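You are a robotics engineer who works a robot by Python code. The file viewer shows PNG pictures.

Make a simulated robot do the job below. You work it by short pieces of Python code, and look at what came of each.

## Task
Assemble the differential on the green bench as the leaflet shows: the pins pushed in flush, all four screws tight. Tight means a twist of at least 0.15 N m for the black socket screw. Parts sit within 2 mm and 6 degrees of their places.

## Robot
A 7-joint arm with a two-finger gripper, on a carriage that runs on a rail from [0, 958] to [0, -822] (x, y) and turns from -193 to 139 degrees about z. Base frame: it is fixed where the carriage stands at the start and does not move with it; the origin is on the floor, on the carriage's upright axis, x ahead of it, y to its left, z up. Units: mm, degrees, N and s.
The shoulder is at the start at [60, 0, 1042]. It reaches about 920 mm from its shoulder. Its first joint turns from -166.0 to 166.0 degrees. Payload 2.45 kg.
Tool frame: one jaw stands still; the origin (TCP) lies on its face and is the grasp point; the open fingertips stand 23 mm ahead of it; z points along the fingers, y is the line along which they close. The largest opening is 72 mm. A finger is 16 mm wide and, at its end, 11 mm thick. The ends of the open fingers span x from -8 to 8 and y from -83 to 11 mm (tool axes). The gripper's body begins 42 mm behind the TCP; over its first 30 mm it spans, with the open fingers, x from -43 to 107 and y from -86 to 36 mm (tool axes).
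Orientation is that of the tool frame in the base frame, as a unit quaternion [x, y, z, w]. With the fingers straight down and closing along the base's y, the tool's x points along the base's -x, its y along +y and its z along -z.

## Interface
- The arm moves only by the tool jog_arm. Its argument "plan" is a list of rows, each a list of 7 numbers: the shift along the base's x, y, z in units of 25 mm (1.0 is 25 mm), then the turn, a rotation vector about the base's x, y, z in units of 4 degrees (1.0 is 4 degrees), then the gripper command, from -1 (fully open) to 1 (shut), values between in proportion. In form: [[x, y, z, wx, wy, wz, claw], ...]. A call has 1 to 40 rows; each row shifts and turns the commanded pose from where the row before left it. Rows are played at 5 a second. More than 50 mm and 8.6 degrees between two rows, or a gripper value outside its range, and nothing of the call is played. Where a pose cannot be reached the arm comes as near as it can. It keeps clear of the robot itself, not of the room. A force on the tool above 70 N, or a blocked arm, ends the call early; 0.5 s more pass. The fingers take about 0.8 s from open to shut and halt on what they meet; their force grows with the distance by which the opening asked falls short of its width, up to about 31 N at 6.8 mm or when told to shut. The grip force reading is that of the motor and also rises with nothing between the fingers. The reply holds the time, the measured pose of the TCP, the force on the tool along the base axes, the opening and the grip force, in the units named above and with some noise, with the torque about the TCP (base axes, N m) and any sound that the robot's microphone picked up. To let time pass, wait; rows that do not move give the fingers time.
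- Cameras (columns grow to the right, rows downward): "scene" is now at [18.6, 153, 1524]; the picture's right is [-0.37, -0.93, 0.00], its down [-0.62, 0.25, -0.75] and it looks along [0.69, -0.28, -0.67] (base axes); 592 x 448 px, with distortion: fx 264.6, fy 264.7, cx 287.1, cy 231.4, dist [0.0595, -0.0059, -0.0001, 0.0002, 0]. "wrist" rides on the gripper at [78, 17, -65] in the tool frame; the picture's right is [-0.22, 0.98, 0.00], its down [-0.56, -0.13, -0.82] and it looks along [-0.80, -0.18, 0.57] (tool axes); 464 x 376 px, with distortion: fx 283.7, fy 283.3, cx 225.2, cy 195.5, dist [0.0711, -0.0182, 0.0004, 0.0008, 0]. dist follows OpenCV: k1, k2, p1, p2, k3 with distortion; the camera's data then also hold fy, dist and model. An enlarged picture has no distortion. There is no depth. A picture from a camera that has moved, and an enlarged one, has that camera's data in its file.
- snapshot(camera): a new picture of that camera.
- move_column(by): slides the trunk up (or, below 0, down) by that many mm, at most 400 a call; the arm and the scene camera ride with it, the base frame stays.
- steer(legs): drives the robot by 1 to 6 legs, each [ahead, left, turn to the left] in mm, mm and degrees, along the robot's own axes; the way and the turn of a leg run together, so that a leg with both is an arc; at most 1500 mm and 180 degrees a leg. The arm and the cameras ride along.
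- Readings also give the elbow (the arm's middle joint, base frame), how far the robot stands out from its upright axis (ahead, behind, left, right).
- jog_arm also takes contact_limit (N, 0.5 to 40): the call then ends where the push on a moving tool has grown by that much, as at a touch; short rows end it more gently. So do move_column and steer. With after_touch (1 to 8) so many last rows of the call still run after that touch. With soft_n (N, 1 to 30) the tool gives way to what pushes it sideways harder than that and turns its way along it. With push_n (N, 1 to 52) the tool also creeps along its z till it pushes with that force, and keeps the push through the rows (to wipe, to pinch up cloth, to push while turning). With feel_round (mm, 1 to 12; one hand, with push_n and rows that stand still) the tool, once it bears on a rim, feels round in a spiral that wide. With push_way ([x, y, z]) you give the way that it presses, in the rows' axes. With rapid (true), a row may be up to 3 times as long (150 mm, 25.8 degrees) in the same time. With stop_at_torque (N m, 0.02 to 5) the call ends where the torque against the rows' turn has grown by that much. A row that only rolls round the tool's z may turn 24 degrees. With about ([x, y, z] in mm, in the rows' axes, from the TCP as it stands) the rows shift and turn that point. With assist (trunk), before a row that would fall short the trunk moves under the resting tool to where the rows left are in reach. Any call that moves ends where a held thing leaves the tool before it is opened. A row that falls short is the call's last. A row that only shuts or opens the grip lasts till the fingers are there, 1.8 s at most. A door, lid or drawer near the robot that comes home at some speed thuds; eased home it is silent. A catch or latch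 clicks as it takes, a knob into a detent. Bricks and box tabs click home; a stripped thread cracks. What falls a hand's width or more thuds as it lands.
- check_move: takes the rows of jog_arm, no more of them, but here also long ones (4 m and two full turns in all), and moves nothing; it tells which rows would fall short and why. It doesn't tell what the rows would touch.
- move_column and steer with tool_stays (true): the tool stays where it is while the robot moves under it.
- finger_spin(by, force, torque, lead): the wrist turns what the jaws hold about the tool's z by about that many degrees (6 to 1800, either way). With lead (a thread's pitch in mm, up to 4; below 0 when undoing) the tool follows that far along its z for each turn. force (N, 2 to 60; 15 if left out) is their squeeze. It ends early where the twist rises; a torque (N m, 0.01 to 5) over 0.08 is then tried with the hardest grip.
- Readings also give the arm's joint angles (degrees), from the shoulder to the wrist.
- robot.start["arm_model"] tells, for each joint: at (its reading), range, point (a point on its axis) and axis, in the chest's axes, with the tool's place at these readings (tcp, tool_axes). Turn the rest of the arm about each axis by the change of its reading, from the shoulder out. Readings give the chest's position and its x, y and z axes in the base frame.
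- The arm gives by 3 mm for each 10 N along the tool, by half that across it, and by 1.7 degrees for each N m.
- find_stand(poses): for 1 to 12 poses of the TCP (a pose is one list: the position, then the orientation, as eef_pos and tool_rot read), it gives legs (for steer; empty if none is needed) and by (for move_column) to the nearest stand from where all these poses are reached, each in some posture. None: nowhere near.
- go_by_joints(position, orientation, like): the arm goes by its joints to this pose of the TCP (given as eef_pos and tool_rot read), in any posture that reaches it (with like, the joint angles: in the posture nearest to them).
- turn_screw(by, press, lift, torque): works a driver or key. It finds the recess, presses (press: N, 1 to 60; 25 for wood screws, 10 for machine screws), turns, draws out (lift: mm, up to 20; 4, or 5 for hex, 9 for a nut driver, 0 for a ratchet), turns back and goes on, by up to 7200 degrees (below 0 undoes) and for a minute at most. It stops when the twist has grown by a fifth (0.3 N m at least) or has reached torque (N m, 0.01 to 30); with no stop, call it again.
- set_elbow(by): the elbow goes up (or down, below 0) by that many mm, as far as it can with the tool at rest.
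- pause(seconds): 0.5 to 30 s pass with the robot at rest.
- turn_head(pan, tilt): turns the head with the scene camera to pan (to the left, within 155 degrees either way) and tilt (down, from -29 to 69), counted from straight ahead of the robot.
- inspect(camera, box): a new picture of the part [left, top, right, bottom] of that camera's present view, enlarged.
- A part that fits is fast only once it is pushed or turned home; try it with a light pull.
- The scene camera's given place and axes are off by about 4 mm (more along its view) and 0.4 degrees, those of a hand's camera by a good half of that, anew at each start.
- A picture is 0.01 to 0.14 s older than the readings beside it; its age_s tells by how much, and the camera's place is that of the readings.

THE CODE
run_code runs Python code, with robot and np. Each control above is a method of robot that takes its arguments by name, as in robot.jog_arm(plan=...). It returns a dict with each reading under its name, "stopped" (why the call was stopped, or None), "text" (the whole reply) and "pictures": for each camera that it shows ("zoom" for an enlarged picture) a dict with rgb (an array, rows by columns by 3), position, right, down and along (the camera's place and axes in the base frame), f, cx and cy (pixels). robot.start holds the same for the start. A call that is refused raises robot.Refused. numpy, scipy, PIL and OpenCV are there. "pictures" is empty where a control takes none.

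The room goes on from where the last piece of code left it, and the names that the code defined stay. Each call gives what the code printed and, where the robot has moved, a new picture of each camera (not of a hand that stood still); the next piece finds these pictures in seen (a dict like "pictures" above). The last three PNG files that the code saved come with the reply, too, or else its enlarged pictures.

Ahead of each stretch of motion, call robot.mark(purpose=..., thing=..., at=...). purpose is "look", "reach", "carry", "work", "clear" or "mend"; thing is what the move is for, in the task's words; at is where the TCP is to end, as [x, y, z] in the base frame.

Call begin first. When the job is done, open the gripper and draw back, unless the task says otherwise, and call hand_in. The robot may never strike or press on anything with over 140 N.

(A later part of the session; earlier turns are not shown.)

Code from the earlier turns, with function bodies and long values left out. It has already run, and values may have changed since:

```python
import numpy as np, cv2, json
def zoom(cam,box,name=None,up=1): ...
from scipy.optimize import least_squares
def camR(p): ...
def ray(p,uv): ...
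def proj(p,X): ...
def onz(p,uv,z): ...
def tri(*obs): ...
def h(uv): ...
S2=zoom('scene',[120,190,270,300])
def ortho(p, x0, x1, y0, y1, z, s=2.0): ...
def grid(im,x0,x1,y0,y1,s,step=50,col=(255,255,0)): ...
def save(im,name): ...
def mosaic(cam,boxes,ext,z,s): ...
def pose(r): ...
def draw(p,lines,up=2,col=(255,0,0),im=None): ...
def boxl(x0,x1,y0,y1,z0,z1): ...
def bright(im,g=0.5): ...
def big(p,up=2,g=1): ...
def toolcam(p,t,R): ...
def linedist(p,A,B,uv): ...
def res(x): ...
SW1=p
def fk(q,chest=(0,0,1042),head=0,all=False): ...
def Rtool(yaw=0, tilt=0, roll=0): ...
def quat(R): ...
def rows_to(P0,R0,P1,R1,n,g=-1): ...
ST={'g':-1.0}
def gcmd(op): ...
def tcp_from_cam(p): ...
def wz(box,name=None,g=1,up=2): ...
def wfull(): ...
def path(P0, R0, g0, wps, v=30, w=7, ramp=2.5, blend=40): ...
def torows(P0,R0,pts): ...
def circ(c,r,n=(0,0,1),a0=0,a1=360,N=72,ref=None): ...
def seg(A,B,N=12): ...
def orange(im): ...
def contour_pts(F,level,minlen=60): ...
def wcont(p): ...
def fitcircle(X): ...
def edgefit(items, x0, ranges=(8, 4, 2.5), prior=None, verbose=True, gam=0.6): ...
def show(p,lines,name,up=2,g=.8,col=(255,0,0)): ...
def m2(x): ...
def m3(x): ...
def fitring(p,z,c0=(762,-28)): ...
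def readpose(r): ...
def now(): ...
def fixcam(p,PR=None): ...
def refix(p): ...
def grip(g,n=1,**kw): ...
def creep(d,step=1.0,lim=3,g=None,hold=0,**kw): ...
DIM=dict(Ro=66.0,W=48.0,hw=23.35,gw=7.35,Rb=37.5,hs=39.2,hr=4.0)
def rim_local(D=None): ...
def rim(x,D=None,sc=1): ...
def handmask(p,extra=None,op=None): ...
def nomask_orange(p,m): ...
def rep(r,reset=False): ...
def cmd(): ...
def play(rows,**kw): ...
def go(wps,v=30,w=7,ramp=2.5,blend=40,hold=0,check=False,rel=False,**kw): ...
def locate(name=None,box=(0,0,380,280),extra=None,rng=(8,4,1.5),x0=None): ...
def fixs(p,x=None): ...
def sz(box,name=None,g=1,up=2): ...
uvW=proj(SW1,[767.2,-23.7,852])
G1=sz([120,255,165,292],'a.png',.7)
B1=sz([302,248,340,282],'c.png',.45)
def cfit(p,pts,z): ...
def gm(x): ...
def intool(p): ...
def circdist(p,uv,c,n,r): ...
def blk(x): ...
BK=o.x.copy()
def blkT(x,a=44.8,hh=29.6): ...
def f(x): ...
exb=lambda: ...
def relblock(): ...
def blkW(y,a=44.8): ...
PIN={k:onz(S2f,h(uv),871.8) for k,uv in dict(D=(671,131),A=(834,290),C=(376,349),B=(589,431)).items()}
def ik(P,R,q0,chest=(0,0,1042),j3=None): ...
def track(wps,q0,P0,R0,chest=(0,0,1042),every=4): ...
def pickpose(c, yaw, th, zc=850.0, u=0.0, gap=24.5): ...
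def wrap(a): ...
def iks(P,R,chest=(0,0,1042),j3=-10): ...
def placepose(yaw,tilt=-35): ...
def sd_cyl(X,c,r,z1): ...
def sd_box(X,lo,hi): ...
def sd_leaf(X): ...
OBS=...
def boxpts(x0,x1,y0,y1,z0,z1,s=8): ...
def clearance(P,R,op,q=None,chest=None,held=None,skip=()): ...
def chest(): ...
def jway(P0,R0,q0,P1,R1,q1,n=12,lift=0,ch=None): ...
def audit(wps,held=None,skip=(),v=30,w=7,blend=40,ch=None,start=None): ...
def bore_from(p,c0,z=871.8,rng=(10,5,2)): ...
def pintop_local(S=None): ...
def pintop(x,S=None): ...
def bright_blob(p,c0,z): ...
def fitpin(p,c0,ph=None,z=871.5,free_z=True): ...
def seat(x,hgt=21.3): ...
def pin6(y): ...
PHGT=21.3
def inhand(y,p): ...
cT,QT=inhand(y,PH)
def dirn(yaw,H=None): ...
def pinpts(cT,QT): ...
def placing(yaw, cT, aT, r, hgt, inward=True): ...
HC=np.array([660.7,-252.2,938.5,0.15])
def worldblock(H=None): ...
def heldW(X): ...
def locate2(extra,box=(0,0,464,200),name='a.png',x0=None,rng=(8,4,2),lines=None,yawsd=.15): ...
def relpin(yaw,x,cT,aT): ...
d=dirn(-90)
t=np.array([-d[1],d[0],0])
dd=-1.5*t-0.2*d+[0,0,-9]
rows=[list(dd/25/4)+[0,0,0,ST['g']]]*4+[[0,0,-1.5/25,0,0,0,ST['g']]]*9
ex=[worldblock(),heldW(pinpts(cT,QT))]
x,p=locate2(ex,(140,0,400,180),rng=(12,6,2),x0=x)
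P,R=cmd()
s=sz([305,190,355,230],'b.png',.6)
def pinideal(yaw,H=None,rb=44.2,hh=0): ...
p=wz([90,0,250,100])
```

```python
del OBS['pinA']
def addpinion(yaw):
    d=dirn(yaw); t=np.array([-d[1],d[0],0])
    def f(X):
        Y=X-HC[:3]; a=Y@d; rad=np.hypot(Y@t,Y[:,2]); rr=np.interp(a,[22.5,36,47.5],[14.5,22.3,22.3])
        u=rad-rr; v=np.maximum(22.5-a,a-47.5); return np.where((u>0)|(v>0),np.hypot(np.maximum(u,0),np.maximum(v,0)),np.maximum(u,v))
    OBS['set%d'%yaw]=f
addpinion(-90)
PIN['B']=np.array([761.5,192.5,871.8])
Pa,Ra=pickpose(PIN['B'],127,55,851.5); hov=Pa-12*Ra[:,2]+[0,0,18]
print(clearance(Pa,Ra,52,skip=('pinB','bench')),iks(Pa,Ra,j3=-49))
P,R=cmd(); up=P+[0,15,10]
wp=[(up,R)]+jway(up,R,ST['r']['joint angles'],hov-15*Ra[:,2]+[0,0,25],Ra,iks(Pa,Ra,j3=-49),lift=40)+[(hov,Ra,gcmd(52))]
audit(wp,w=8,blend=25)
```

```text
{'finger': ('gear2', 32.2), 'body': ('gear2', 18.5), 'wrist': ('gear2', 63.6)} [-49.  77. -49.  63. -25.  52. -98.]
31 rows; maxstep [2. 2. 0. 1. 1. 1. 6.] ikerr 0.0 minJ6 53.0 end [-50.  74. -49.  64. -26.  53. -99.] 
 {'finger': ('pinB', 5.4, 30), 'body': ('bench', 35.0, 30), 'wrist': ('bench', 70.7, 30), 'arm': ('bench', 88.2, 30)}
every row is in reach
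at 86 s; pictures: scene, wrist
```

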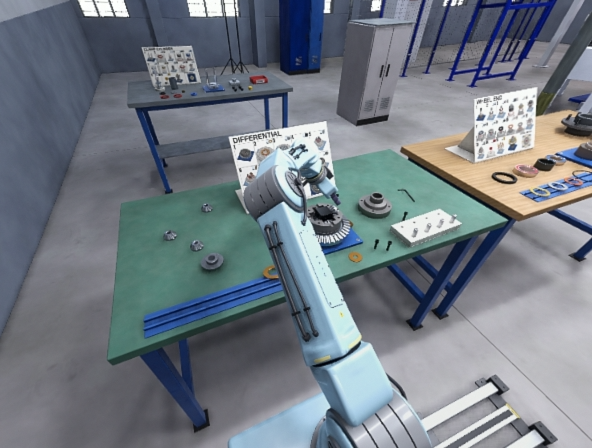

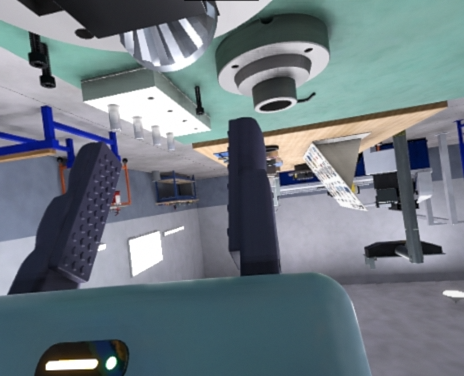

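```python
robot.mark(purpose='reach',thing='second pinion',at=Pa.round().tolist())
r=go(wp,w=8,blend=25,hold=1)
p=wz([100,50,270,190]); x=fitpin(p,PIN['B']); show(p,pintop(x),'a.png',g=.7); seat(x)
```

```text
t 93.0 P [728.22 198.07 894.59] meas-cmd [ 0.97  1.36 -1.93] [-0.2   0.07 -0.21] F [1.2, -0.3, -0.2] T [-0.01, 0.01, 0.02] op 51.6 gf 0.0 q [-38.9, 67.4, -21.9, 63.7, -61.8, 62.8, -84.2] stop None []
fit [760.68 193.37 872.    10.49] n 109 med 0.04
corner height 24.17 short by 8.86 jaw from centre 23.25
at 93 s; pictures: scene, wrist, a.png
```

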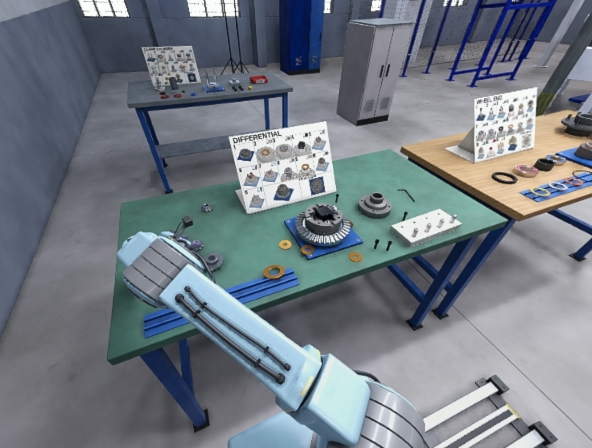

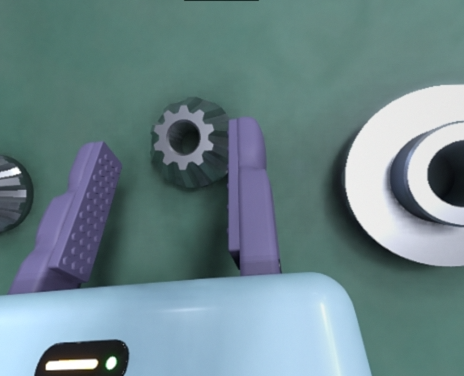

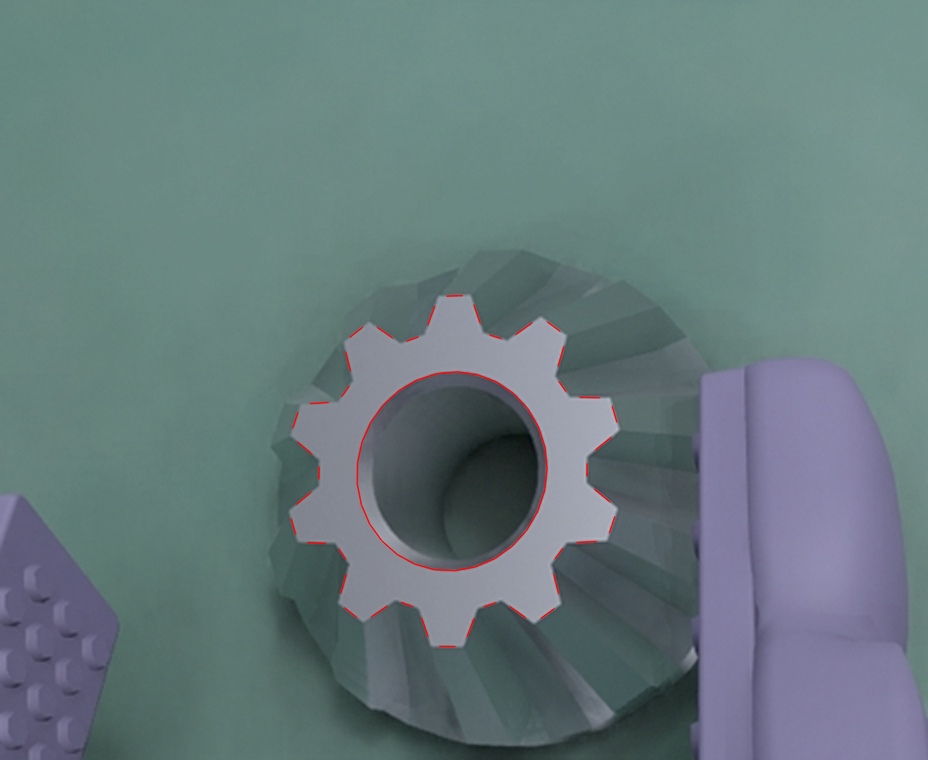

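```python
def pin_down(k,yaw,x,th=55,zc=851.0,u=0.3):
    PIN[k]=np.r_[x[:2],871.8]; Pa,Ra=pickpose(PIN[k],yaw,th,zc,u,24.5)
    r=go([(Pa+[0,0,8],Ra),(Pa,Ra)],v=6,ramp=1.5,blend=4,hold=1,contact_limit=5)
    p=wz([80,60,270,215]); x=fitpin(p,PIN[k]); show(p,pintop(x),'a.png',g=.7); seat(x); return x
x=pin_down('B',127,x)
s=sz([300,195,350,232]); show(s,rim(HC)+blkW([HC[0],HC[1],HC[2]+14.6,HC[3]]),'b.png',g=.6)
```

```text
t 94.7 P [731.54 189.35 870.42] meas-cmd [-1.02 -1.12 -0.4 ] [-0.2   0.08 -0.21] F [-0.2, 0.1, -0.3] T [-0.04, -0.01, 0.01] op 51.6 gf 0.1 q [-38.0, 69.8, -21.9, 63.1, -61.9, 61.1, -82.2] stop None []
fit [760.2  192.87 870.84  10.51] n 110 med 0.06
corner height 1.17 short by -0.0 jaw from centre 25.05
at 95 s; pictures: scene, wrist, a.png, b.png
```

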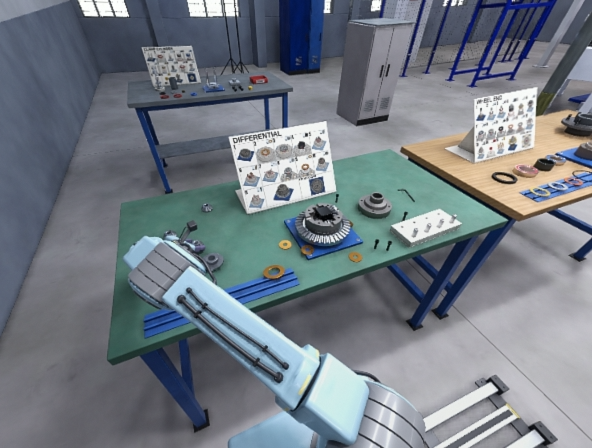

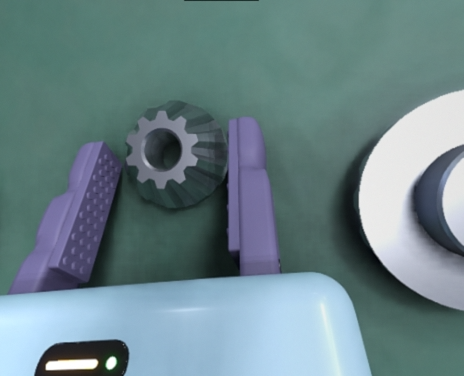

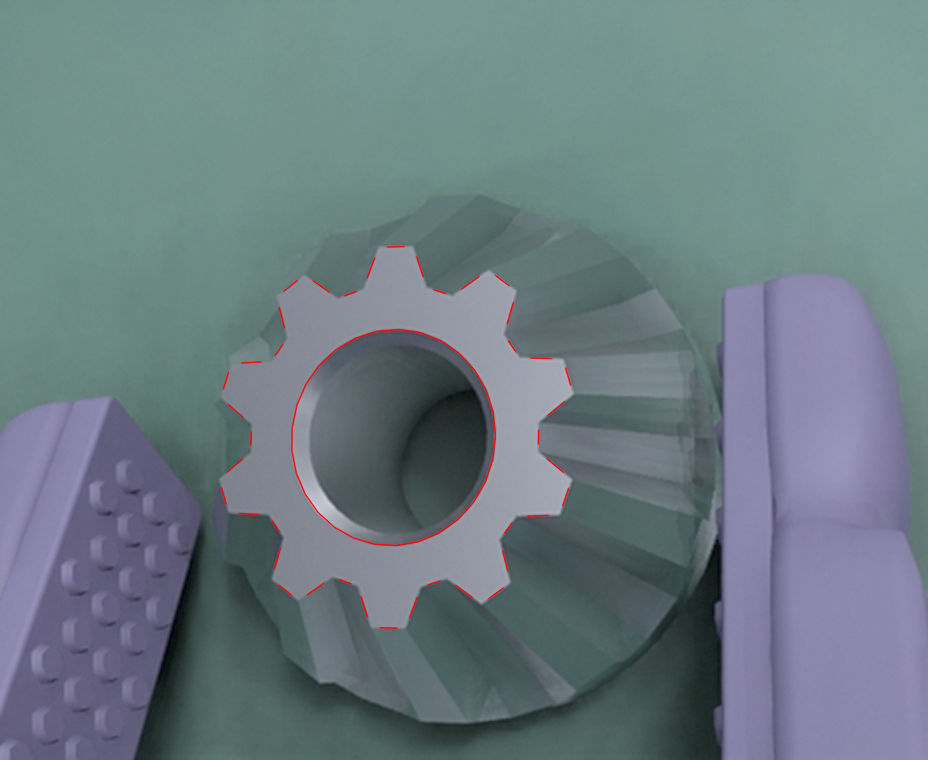

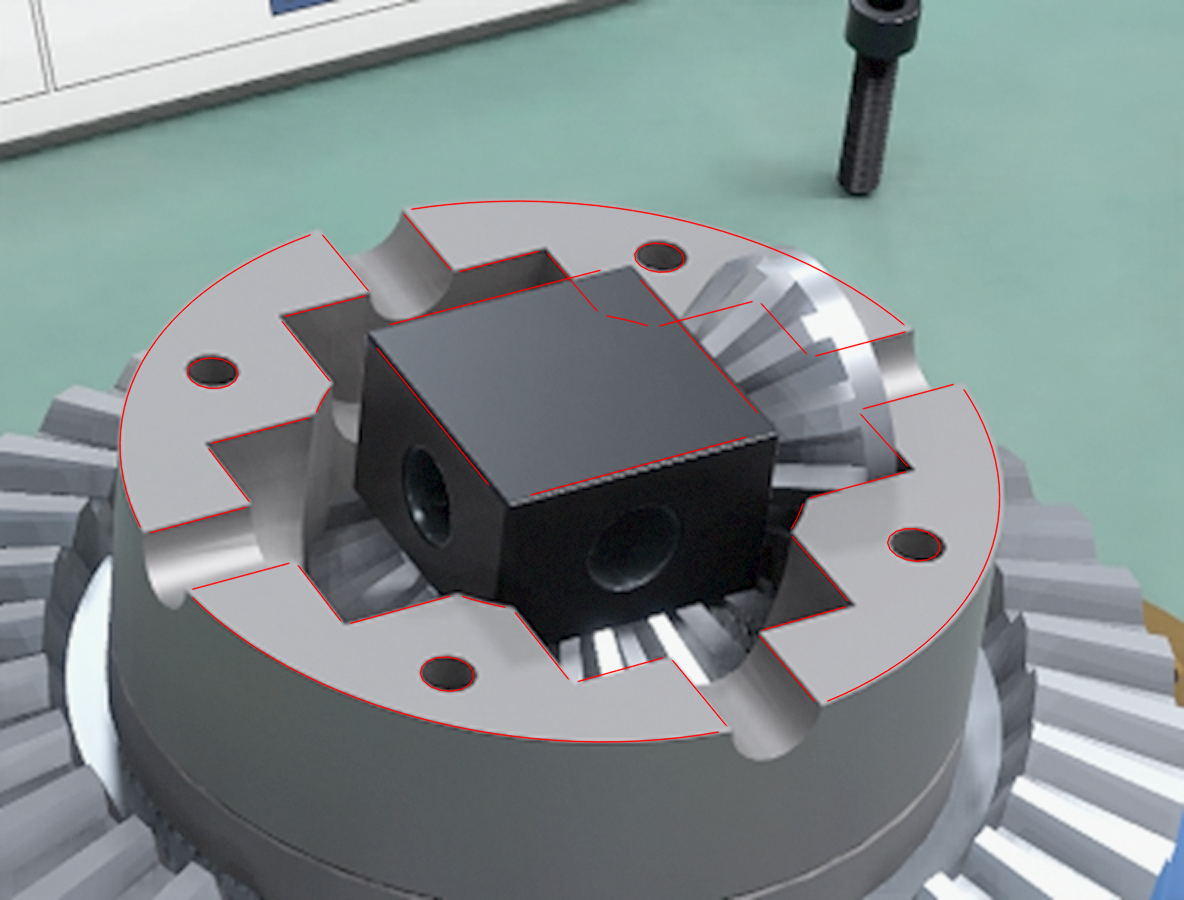

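```python
def pin_grab(k,x,name,pocket,adj=(0,0,0)):
    P,R=now(); d=np.array(adj,float)-1.3*R[:,1]
    rows=[list(d/25/3)+[0,0,0,gcmd(o)] for o in (51,49.5,48)]+[[0,0,0,0,0,0,gcmd(o)] for o in (45.5,43,40,40)]
    r=play(rows)
    robot.mark(purpose='carry',thing=name,at=placepose(pocket)[0].round().tolist())
    P,R=cmd(); r=go([(P+[0,0,30],)],v=14,ramp=1.5)
    PH=wz([80,60,270,215]); x2=fitpin(PH,x[:3]+2*R[:,1]+[0,0,30],z=x[2]+30); seat(x2)
    y=edgefit([(PH,pin6)],np.r_[x2,0,0],(4,2,1.5)); show(PH,pin6(y),'a.png',g=.7); OBS.pop('pin'+k,None)
    return inhand(y,PH)
cT,QT=pin_grab('B',x,'second pinion',90); print(cT,QT[:,2])
Pp,Rp=placing(90,cT,QT[:,2],23.8,36); print(clearance(*placing(90,cT,QT[:,2],24.0,11),43.8))
P,R=cmd(); up=P+[-5,-5,45]; q1=iks(Pp,Rp,j3=-22); print(q1)
wp=[(up,R)]+jway(up,R,ST['r']['joint angles'],Pp+[0,0,35],Rp,q1,lift=45)+[(Pp,Rp)]
audit(wp,held=pinpts(cT,QT),blend=25)
```

```text
t 97.0 P [732.53 191.13 870.77] meas-cmd [-0.89  0.33  0.11] [-0.2   0.11  0.01] F [-0.1, 0.3, -0.4] T [-0.01, 0.0, 0.0] op 43.6 gf 15.3 q [-38.0, 69.9, -21.8, 62.7, -61.9, 61.2, -82.5] stop None ['mean force: [0.39, 0.26, -0.01]']
t 98.2 P [733.63 191.03 901.61] meas-cmd [0.65 0.15 1.14] [-0.08  0.13  0.18] F [0.1, 0.5, -1.8] T [0.0, 0.03, -0.02] op 43.6 gf 15.7 q [-38.1, 67.0, -21.9, 63.4, -61.8, 62.5, -85.3] stop None []
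fit [760.21 191.71 902.32  10.2 ] n 110 med 0.02
corner height 0.84 short by 1.19 jaw from centre 21.6
fit [760.18 191.71 902.42  10.23   0.1    0.26] n 110 med 0.01
[  9.61 -21.57  12.18] [ 0.82  0.   -0.57]
{'finger': ('block', 0.5), 'body': ('set-90', 17.6), 'wrist': ('set-90', 62.7)}
[  20.   57.  -22.   59.    9.  111. -172.]
23 rows; maxstep [4. 2. 0. 1. 5. 4. 5.] ikerr 0.0 minJ6 62.0 end [  20.   57.  -22.   59.    9.  111. -172.] 
 {'finger': ('block', 15.7, 22), 'body': ('set-90', 37.0, 22), 'wrist': ('bench', 81.2, 0), 'arm': ('bench', 98.7, 0), 'held': ('block', 6.6, 22)}
every row is in reach
at 98 s; pictures: scene, wrist, a.png
```

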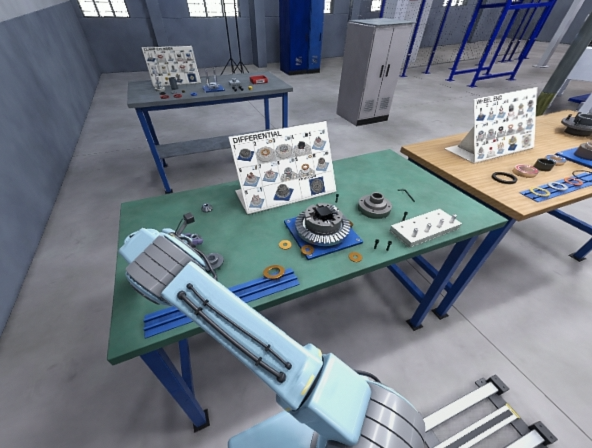

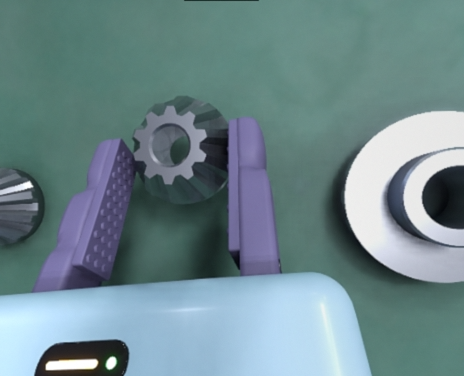

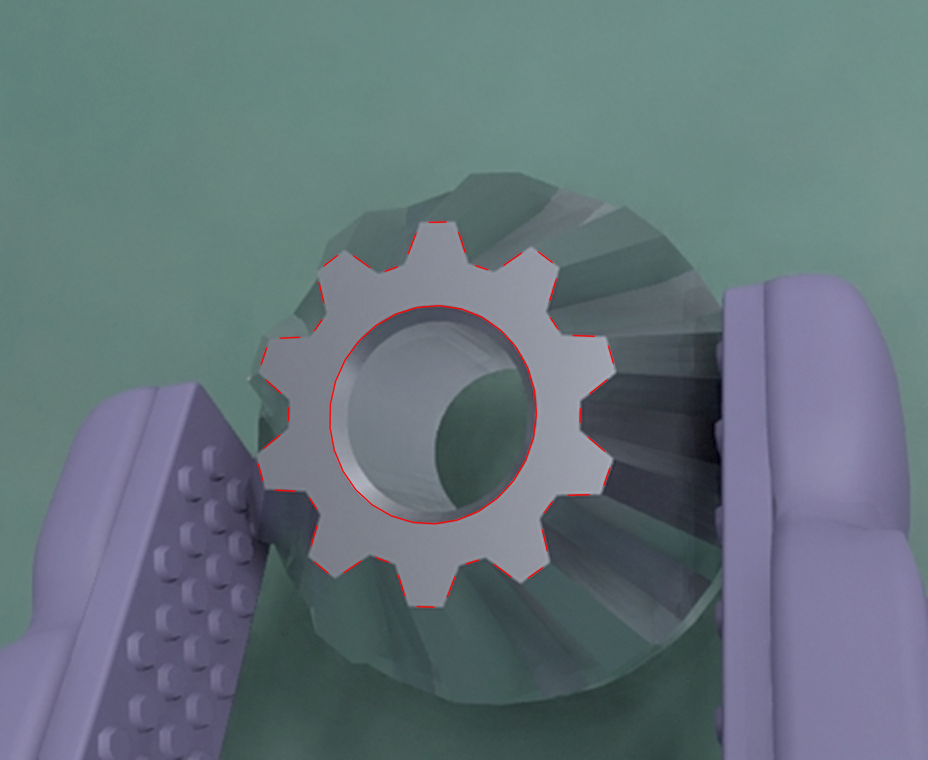

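```python
go(wp+[(Pp-[0,0,26],Rp)],blend=25,check=True)
r=go(wp,blend=25,hold=1)
def setpts(): return [np.vstack([circ(HC[:3]+dirn(int(k[3:]))*a,r,dirn(int(k[3:])),a0=-100,a1=100,N=20) for a,r in((22,15.5),(36,23),(47,23))]+[circ(HC[:3]+dirn(int(k[3:]))*a,r,-dirn(int(k[3:])),a0=-100,a1=100,N=20) for a,r in((22,15.5),(36,23),(47,23))]) for k in OBS if k.startswith('set')]
def pin_look(yaw,box=(100,0,380,130),x0=None,sbox=(300,185,355,230)):
    ex=[worldblock(),heldW(pinpts(cT,QT))]+setpts()
    x,p=locate2(ex,box,rng=(12,6,2),x0=x0,lines=lambda x:[heldW(l@QT.T+cT) for l in pintop_local()]); o=relpin(yaw,x,cT,QT[:,2]); print('by pose:',end=' '); relpin(yaw,HC,cT,QT[:,2])
    if sbox is not None:
        s=sz(sbox); show(s,rim(HC)+[heldW(circ(cT-QT[:,2]*a,r,QT[:,2])) for a,r in((0,14.5),(PHGT,22))],'b.png',g=.7)
    return x,o
x,o=pin_look(90,(100,0,380,200))
```

```text
24 every row is in reach
t 103.2 P [ 637.74 -227.95  989.44] meas-cmd [-1.66 -0.52 -0.68] [-0.17  0.04  0.11] F [0.7, 0.6, -1.4] T [0.0, 0.03, 0.01] op 43.6 gf 15.3 q [32.4, 55.6, 5.8, 59.2, -6.0, 101.1, -156.9] stop None []
fit [ 660.28 -250.83  939.5     0.14] n 90 med 0.23
r 22.01 lat 0.92 h 34.44 axis pitch/yaw [ 0.17 -0.11]
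by pose: r 23.38 lat 1.34 h 35.44 axis pitch/yaw [ 0.17 -0.11]
at 103 s; pictures: scene, wrist, a.png, b.png
```

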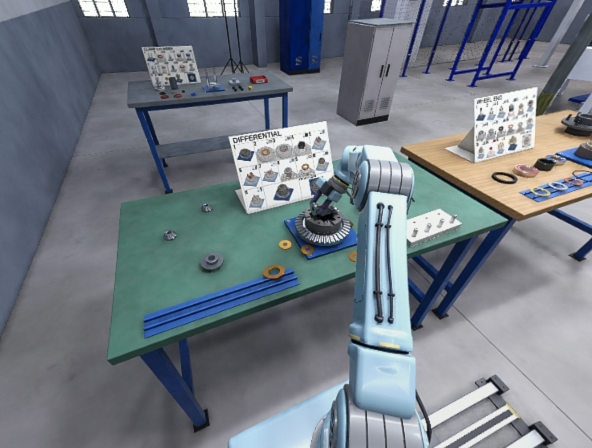

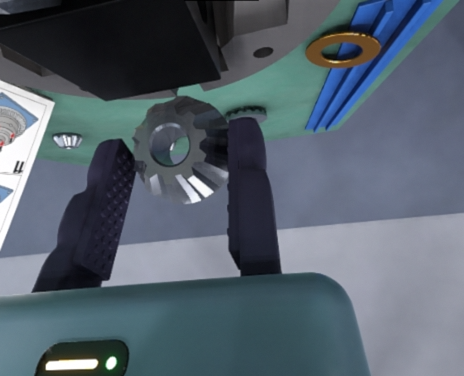

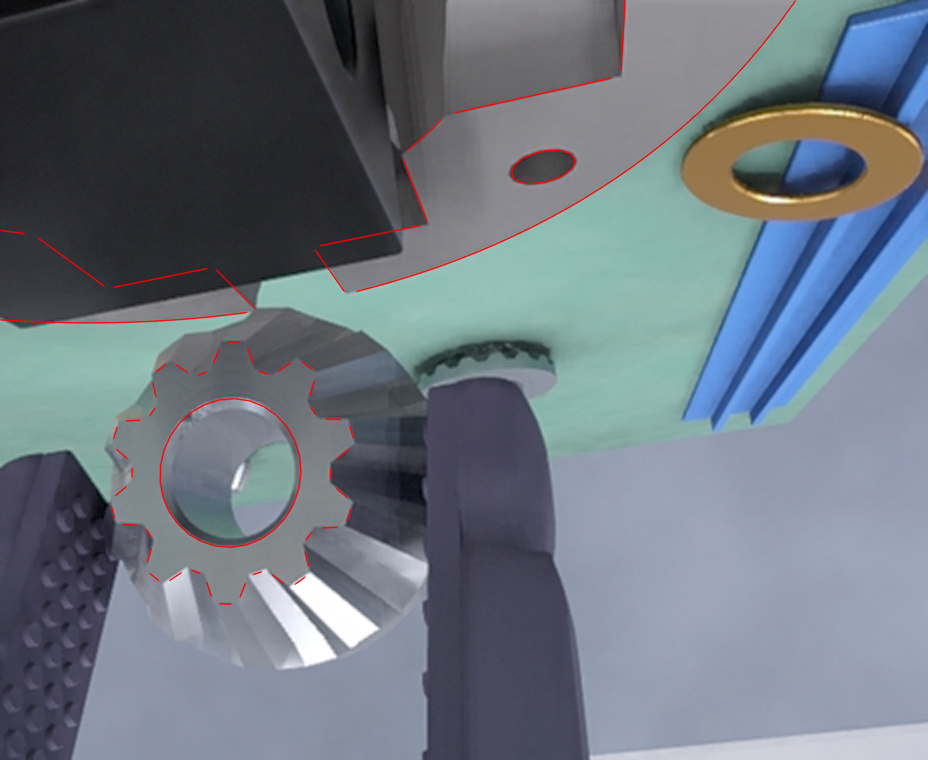

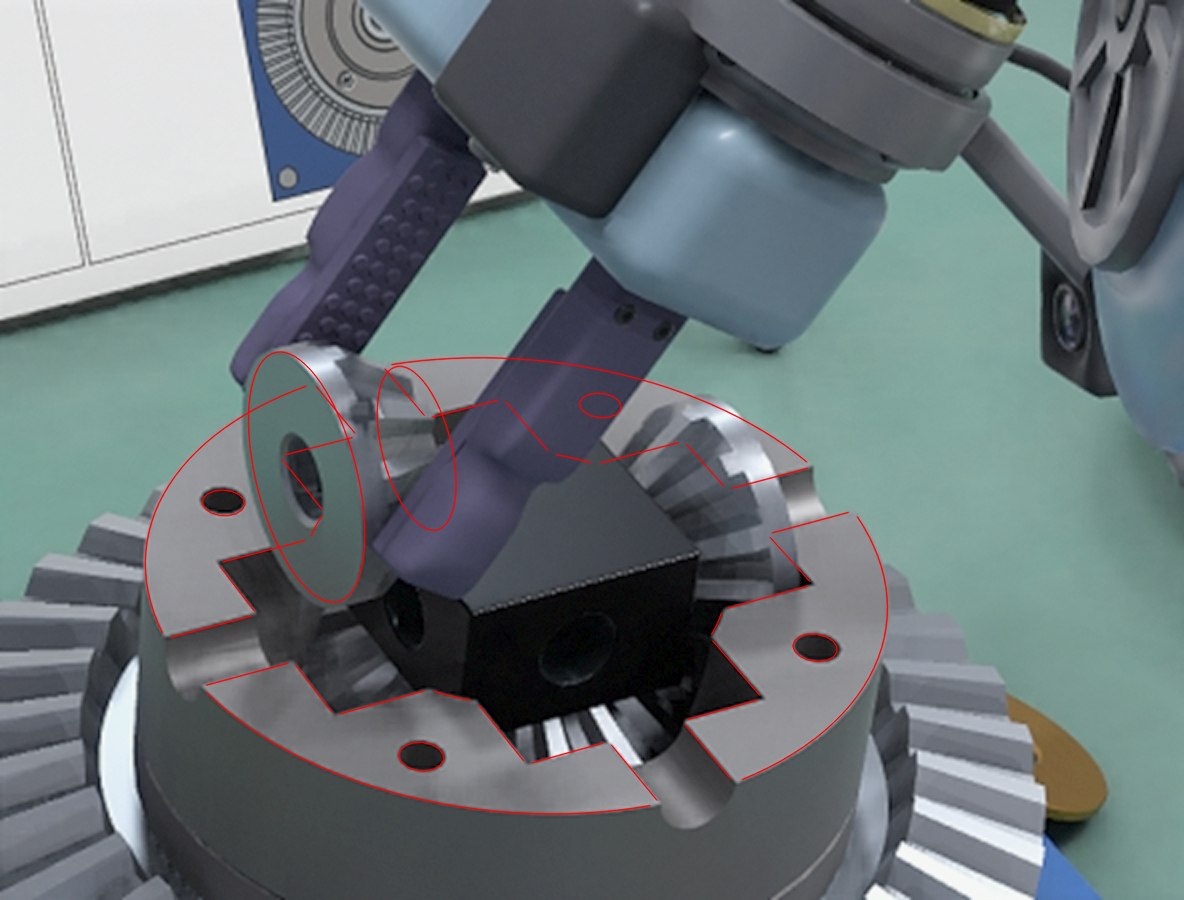

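```python
for k in DIM: DIM[k]*=0.991
HC=np.array([660.0,-252.0,939.7,0.15]); PHGT=21.6
def pin_lower(yaw,o,rt=23.7,hend=13.0):
    d=dirn(yaw); t=np.array([-d[1],d[0],0]); dd=(rt-o[0])*d*.8-o[1]*t*.8+[0,0,-3]
    n=int(round((o[2]-3-hend)/1.7)); rows=[list(dd/25/4)+[0,0,0,ST['g']]]*4+[[0,0,-(o[2]-3-hend)/n/25,0,0,0,ST['g']]]*n
    return play(rows,contact_limit=3)
x,o=pin_look(90,(100,0,380,200),sbox=None)
r=pin_lower(90,o)
x,o=pin_look(90,(140,0,420,200),x0=x)
```

```text
fit [ 659.94 -251.5   940.      0.14] n 77 med 0.19
r 22.68 lat 0.58 h 33.94 axis pitch/yaw [ 0.17 -0.11]
by pose: r 23.18 lat 0.64 h 34.24 axis pitch/yaw [ 0.17 -0.11]
t 106.6 P [ 639.64 -226.07  969.04] meas-cmd [0.45 0.9  0.12] [-0.08  0.04  0.13] F [0.1, 0.0, -1.0] T [-0.03, 0.08, 0.02] op 43.6 gf 15.0 q [32.3, 56.9, 6.0, 60.2, -4.9, 98.3, -156.5] stop None []
fit [ 660.91 -252.04  939.98    0.16] n 94 med 0.22
r 25.12 lat -0.36 h 13.56 axis pitch/yaw [ 0.1  -0.14]
by pose: r 25.08 lat -1.27 h 13.84 axis pitch/yaw [ 0.1  -0.14]
at 107 s; pictures: scene, wrist, a.png, b.png
```

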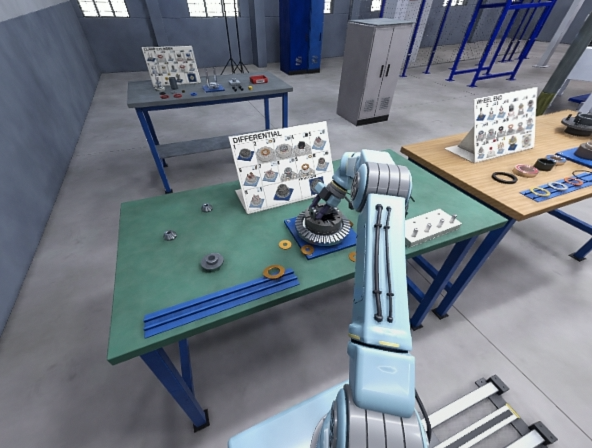

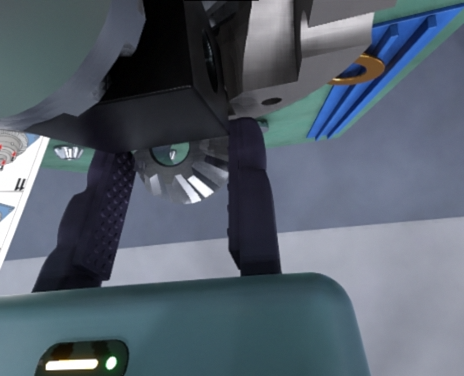

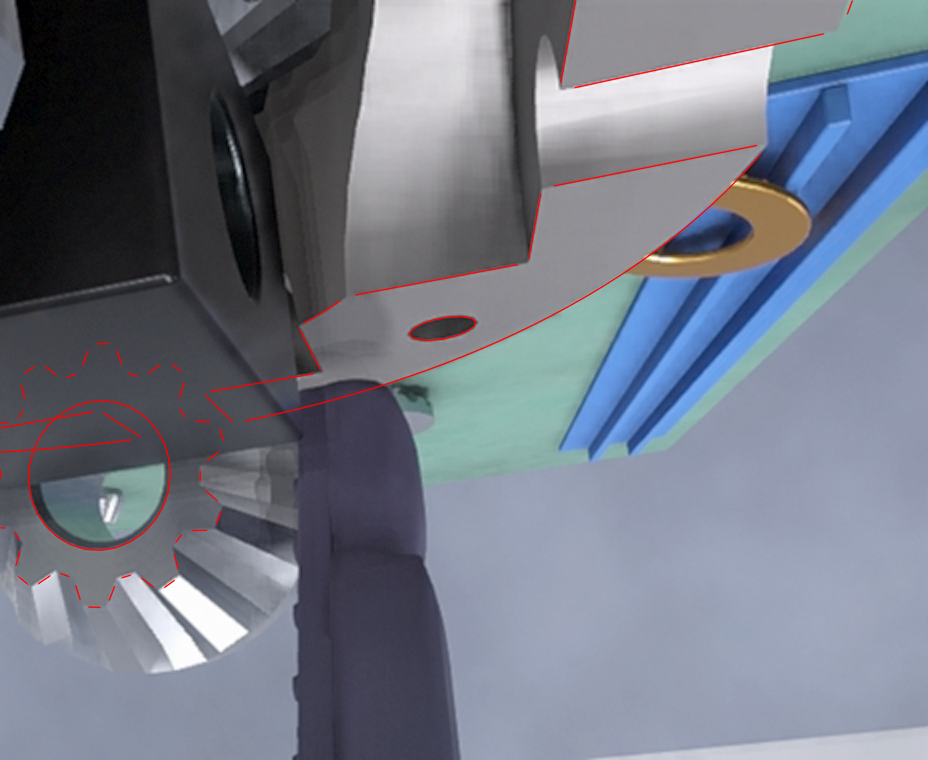

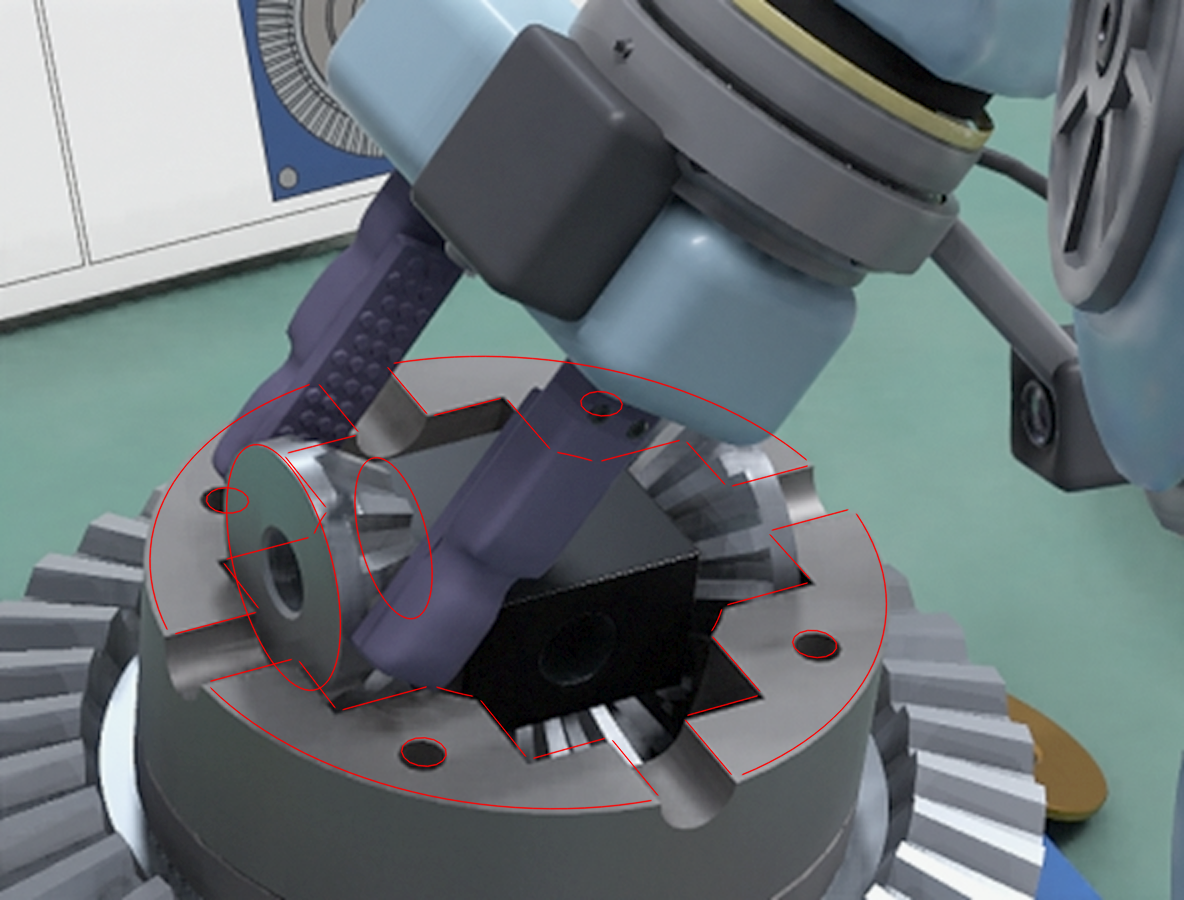

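```python
d=dirn(90); t=np.array([-d[1],d[0],0])
r=creep(-1.3*d+0.2*t+[0,0,-2.0],0.45,3,hold=1)
x,o=pin_look(90,(140,0,420,200),x0=x,sbox=None)
```

```text
t 108.2 P [ 639.57 -227.95  967.26] meas-cmd [0.52 0.01 0.37] [-0.13 -0.13  0.08] F [-0.9, 0.6, -1.2] T [-0.01, 0.03, 0.0] op 43.6 gf 15.8 q [32.4, 57.2, 6.0, 59.8, -5.0, 98.3, -156.6] stop None []
fit [ 660.31 -252.25  939.65    0.16] n 101 med 0.24
r 23.42 lat -0.92 h 12.17 axis pitch/yaw [ 0.16 -0.11]
by pose: r 23.18 lat -1.23 h 12.12 axis pitch/yaw [ 0.16 -0.11]
at 108 s; pictures: scene, wrist, a.png
```

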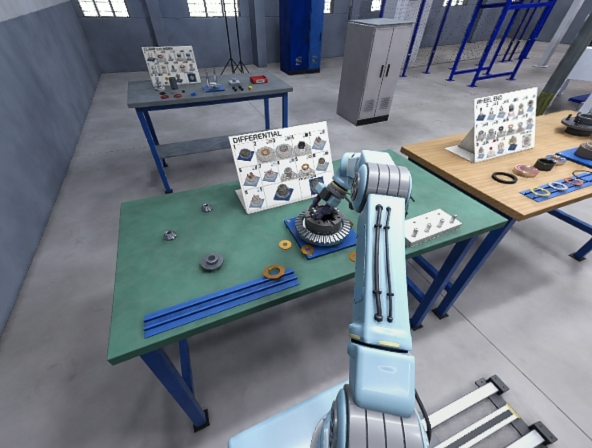

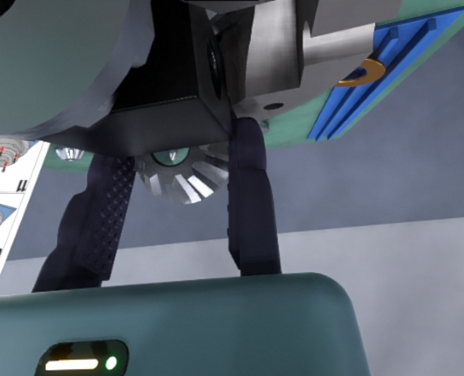

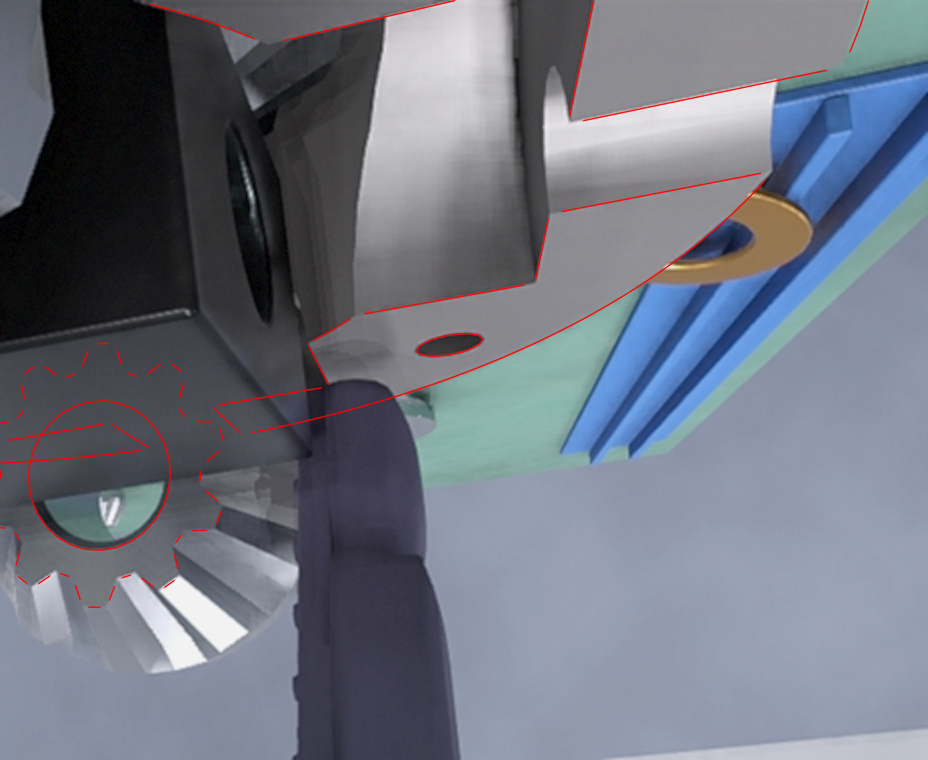

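```python
def pin_release(yaw,name,up=50):
    robot.mark(purpose='clear',thing=name,at=(cmd()[0]+[0,0,up]).round().tolist())
    r=grip(gcmd(52)); P,R=cmd()
    r=go([(P+2*R[:,1]+[0,0,6],),(P+3*R[:,1]+[0,0,up],)],v=18,ramp=1.5,blend=5); addpinion(yaw)
def pinideal(yaw,H=None,rb=44.2,hh=0):
    H=HC if H is None else H; d=dirn(yaw); return [circ(H[:3]+d*rb+[0,0,hh],22,d,a0=-95,a1=95,ref=(0,0,1)),circ(H[:3]+d*rb+[0,0,hh],8.1,d,ref=(0,0,1))]
pin_release(90,'second pinion')
def scene_rim(s,extra=(),x0=None):
    m=np.ones(s['rgb'].shape[:2],np.uint8)
    for E in [worldblock()]+setpts()+list(extra): cv2.fillConvexPoly(m,cv2.convexHull(proj(s,E).astype(np.int32)),0)
    s['mask']=cv2.erode(m,np.ones((5,5),np.uint8))
    x=edgefit([(s,rim)],HC if x0 is None else x0,(6,3,1.5)); s.pop('mask'); return x
s=sz([300,190,355,230]); xs=scene_rim(s); show(s,rim(xs)+pinideal(90,xs)+pinideal(-90,xs)+blkW(xs+[0,0,14.6,0]),'a.png',g=.6)
```

```text
t 108.8 P [ 639.58 -227.99  967.34] meas-cmd [ 0.44 -0.04  0.4 ] [-0.2  -0.04  0.13] F [0.2, -1.6, -0.6] T [-0.02, -0.03, -0.01] op 51.8 gf 0.0 q [32.4, 57.2, 6.0, 59.8, -5.0, 98.4, -156.6] stop None ['mean force: [-0.26, -0.02, -0.84]']
t 110.4 P [ 636.61 -226.31 1017.15] meas-cmd [0.39 2.08 0.09] [-0.09 -0.02  0.1 ] F [-0.6, 0.8, 0.2] T [0.0, -0.04, 0.02] op 51.8 gf 0.1 q [32.7, 53.8, 6.7, 58.0, -8.2, 104.4, -156.6] stop None []
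fit [ 651.73 -246.75  946.91    0.11] n 317 med 0.23
at 110 s; pictures: scene, wrist, a.png
```

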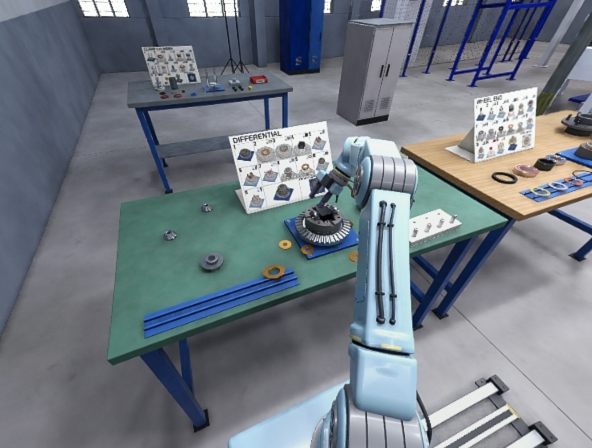

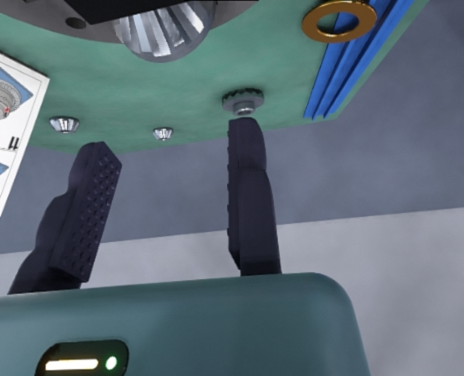

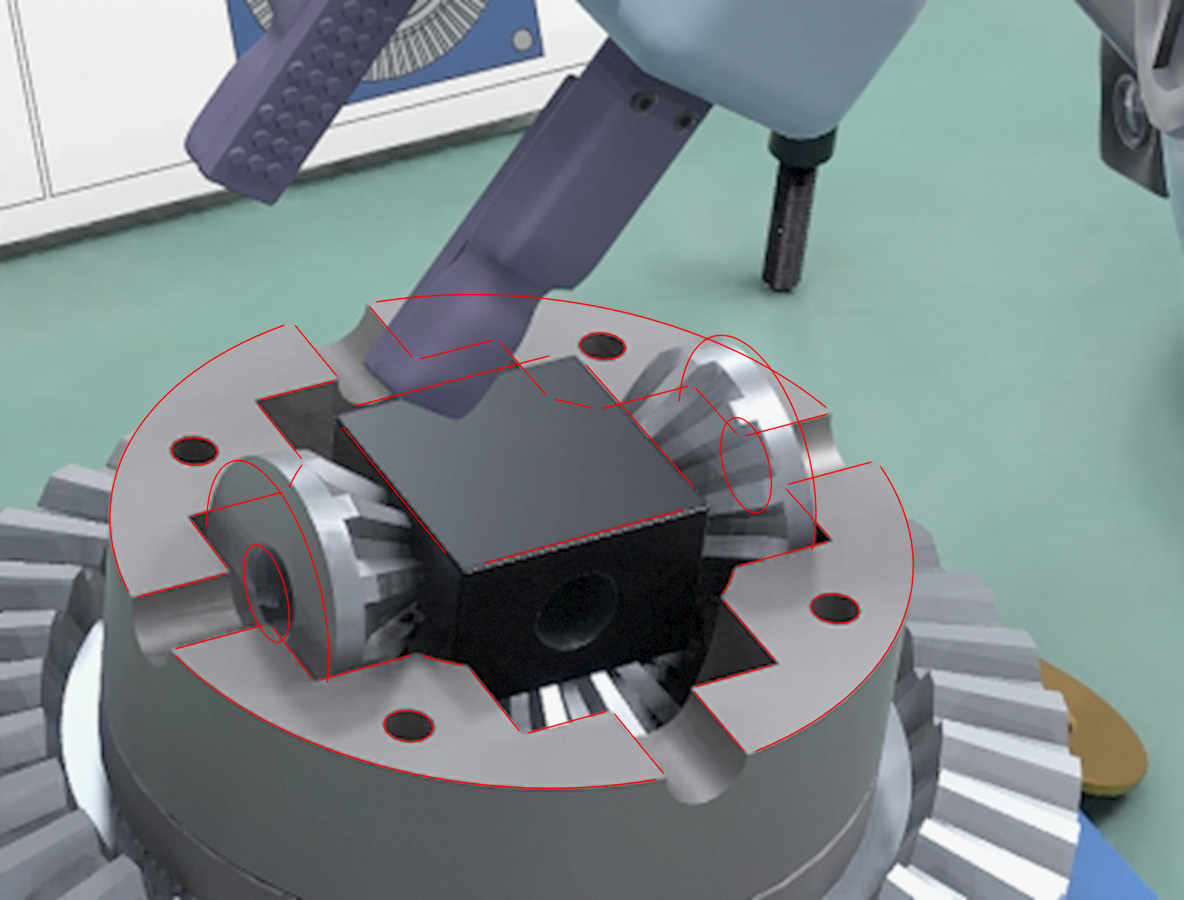

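```python
loc=np.array([[65,0,0],[0,65,0],[-65,0,0],[0,-65,0.]])
uvH=proj(s,loc+xs[:3]); XH=loc+HC[:3]; sH=s
kn=[(SW1,uvW,[761.5,-27.6,852]),(S2,h((834,290)),[811.2,72.2,871.7]),(S2,h((589,431)),[760.3,192.9,871.7]),(G1,h((543,373)),[689.8,365.6,879]),(B1,h((347,573)),blk(np.r_[BK[:2],850,BK[2:]])[0]),(B1,h((668,731)),blk(np.r_[BK[:2],850,BK[2:]])[1])]
def f(x): return np.r_[(proj(fixs(sH,x),XH)-uvH).ravel()/.5,np.concatenate([(proj(fixs(p,x),X)-uv)/p['f']*1000/.8 for p,uv,X in kn]),x[:3]/[4,4,10],x[3:]/.4]
o=least_squares(f,np.zeros(6));SCAL=o.x;print(o.x,o.fun)
q=sz([120,190,270,300],'b.png',.8); print('D',onz(q,h((671,131)),871.7),'C',onz(q,h((376,349)),871.7))
s=fixs(s); xs=scene_rim(s)
def pinback(y,yaw,H):
    d=dirn(yaw); t=np.array([-d[1],d[0],0]); n=d+np.array([0,0,np.tan(np.radians(y[2]))]); c=H[:3]+d*y[0]+[0,0,y[1]]
    return [circ(c,21.8,n,a0=-85,a1=85,ref=(0,0,1),N=40),circ(c,8.0,n,ref=(0,0,1),a0=-100,a1=100,N=20)]
y=edgefit([(s,lambda y:pinback(y,90,xs))],[43.8,-.5,5],(5,3,1.5)); show(s,pinback(y,90,xs),'a.png',g=.6)
```

```text
[ 4.79 -3.92  3.32  0.38 -0.09 -0.31] [ 1.8   0.31  3.36 -0.43 -1.21 -0.9  -2.17  0.11 -1.73  0.58  1.37  1.09 -0.27  0.06 -1.74  1.46 -2.21  0.33 -2.55  0.64  1.2  -0.98  0.33  0.94 -0.23 -0.78]
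D [968.08 122.53 871.7 ] C [851.27 274.71 871.7 ]
fit [ 656.19 -249.53  943.23    0.18] n 311 med 0.25
fit [43.61  0.54  5.15] n 60 med 0.25
at 110 s; pictures: b.png, a.png
```

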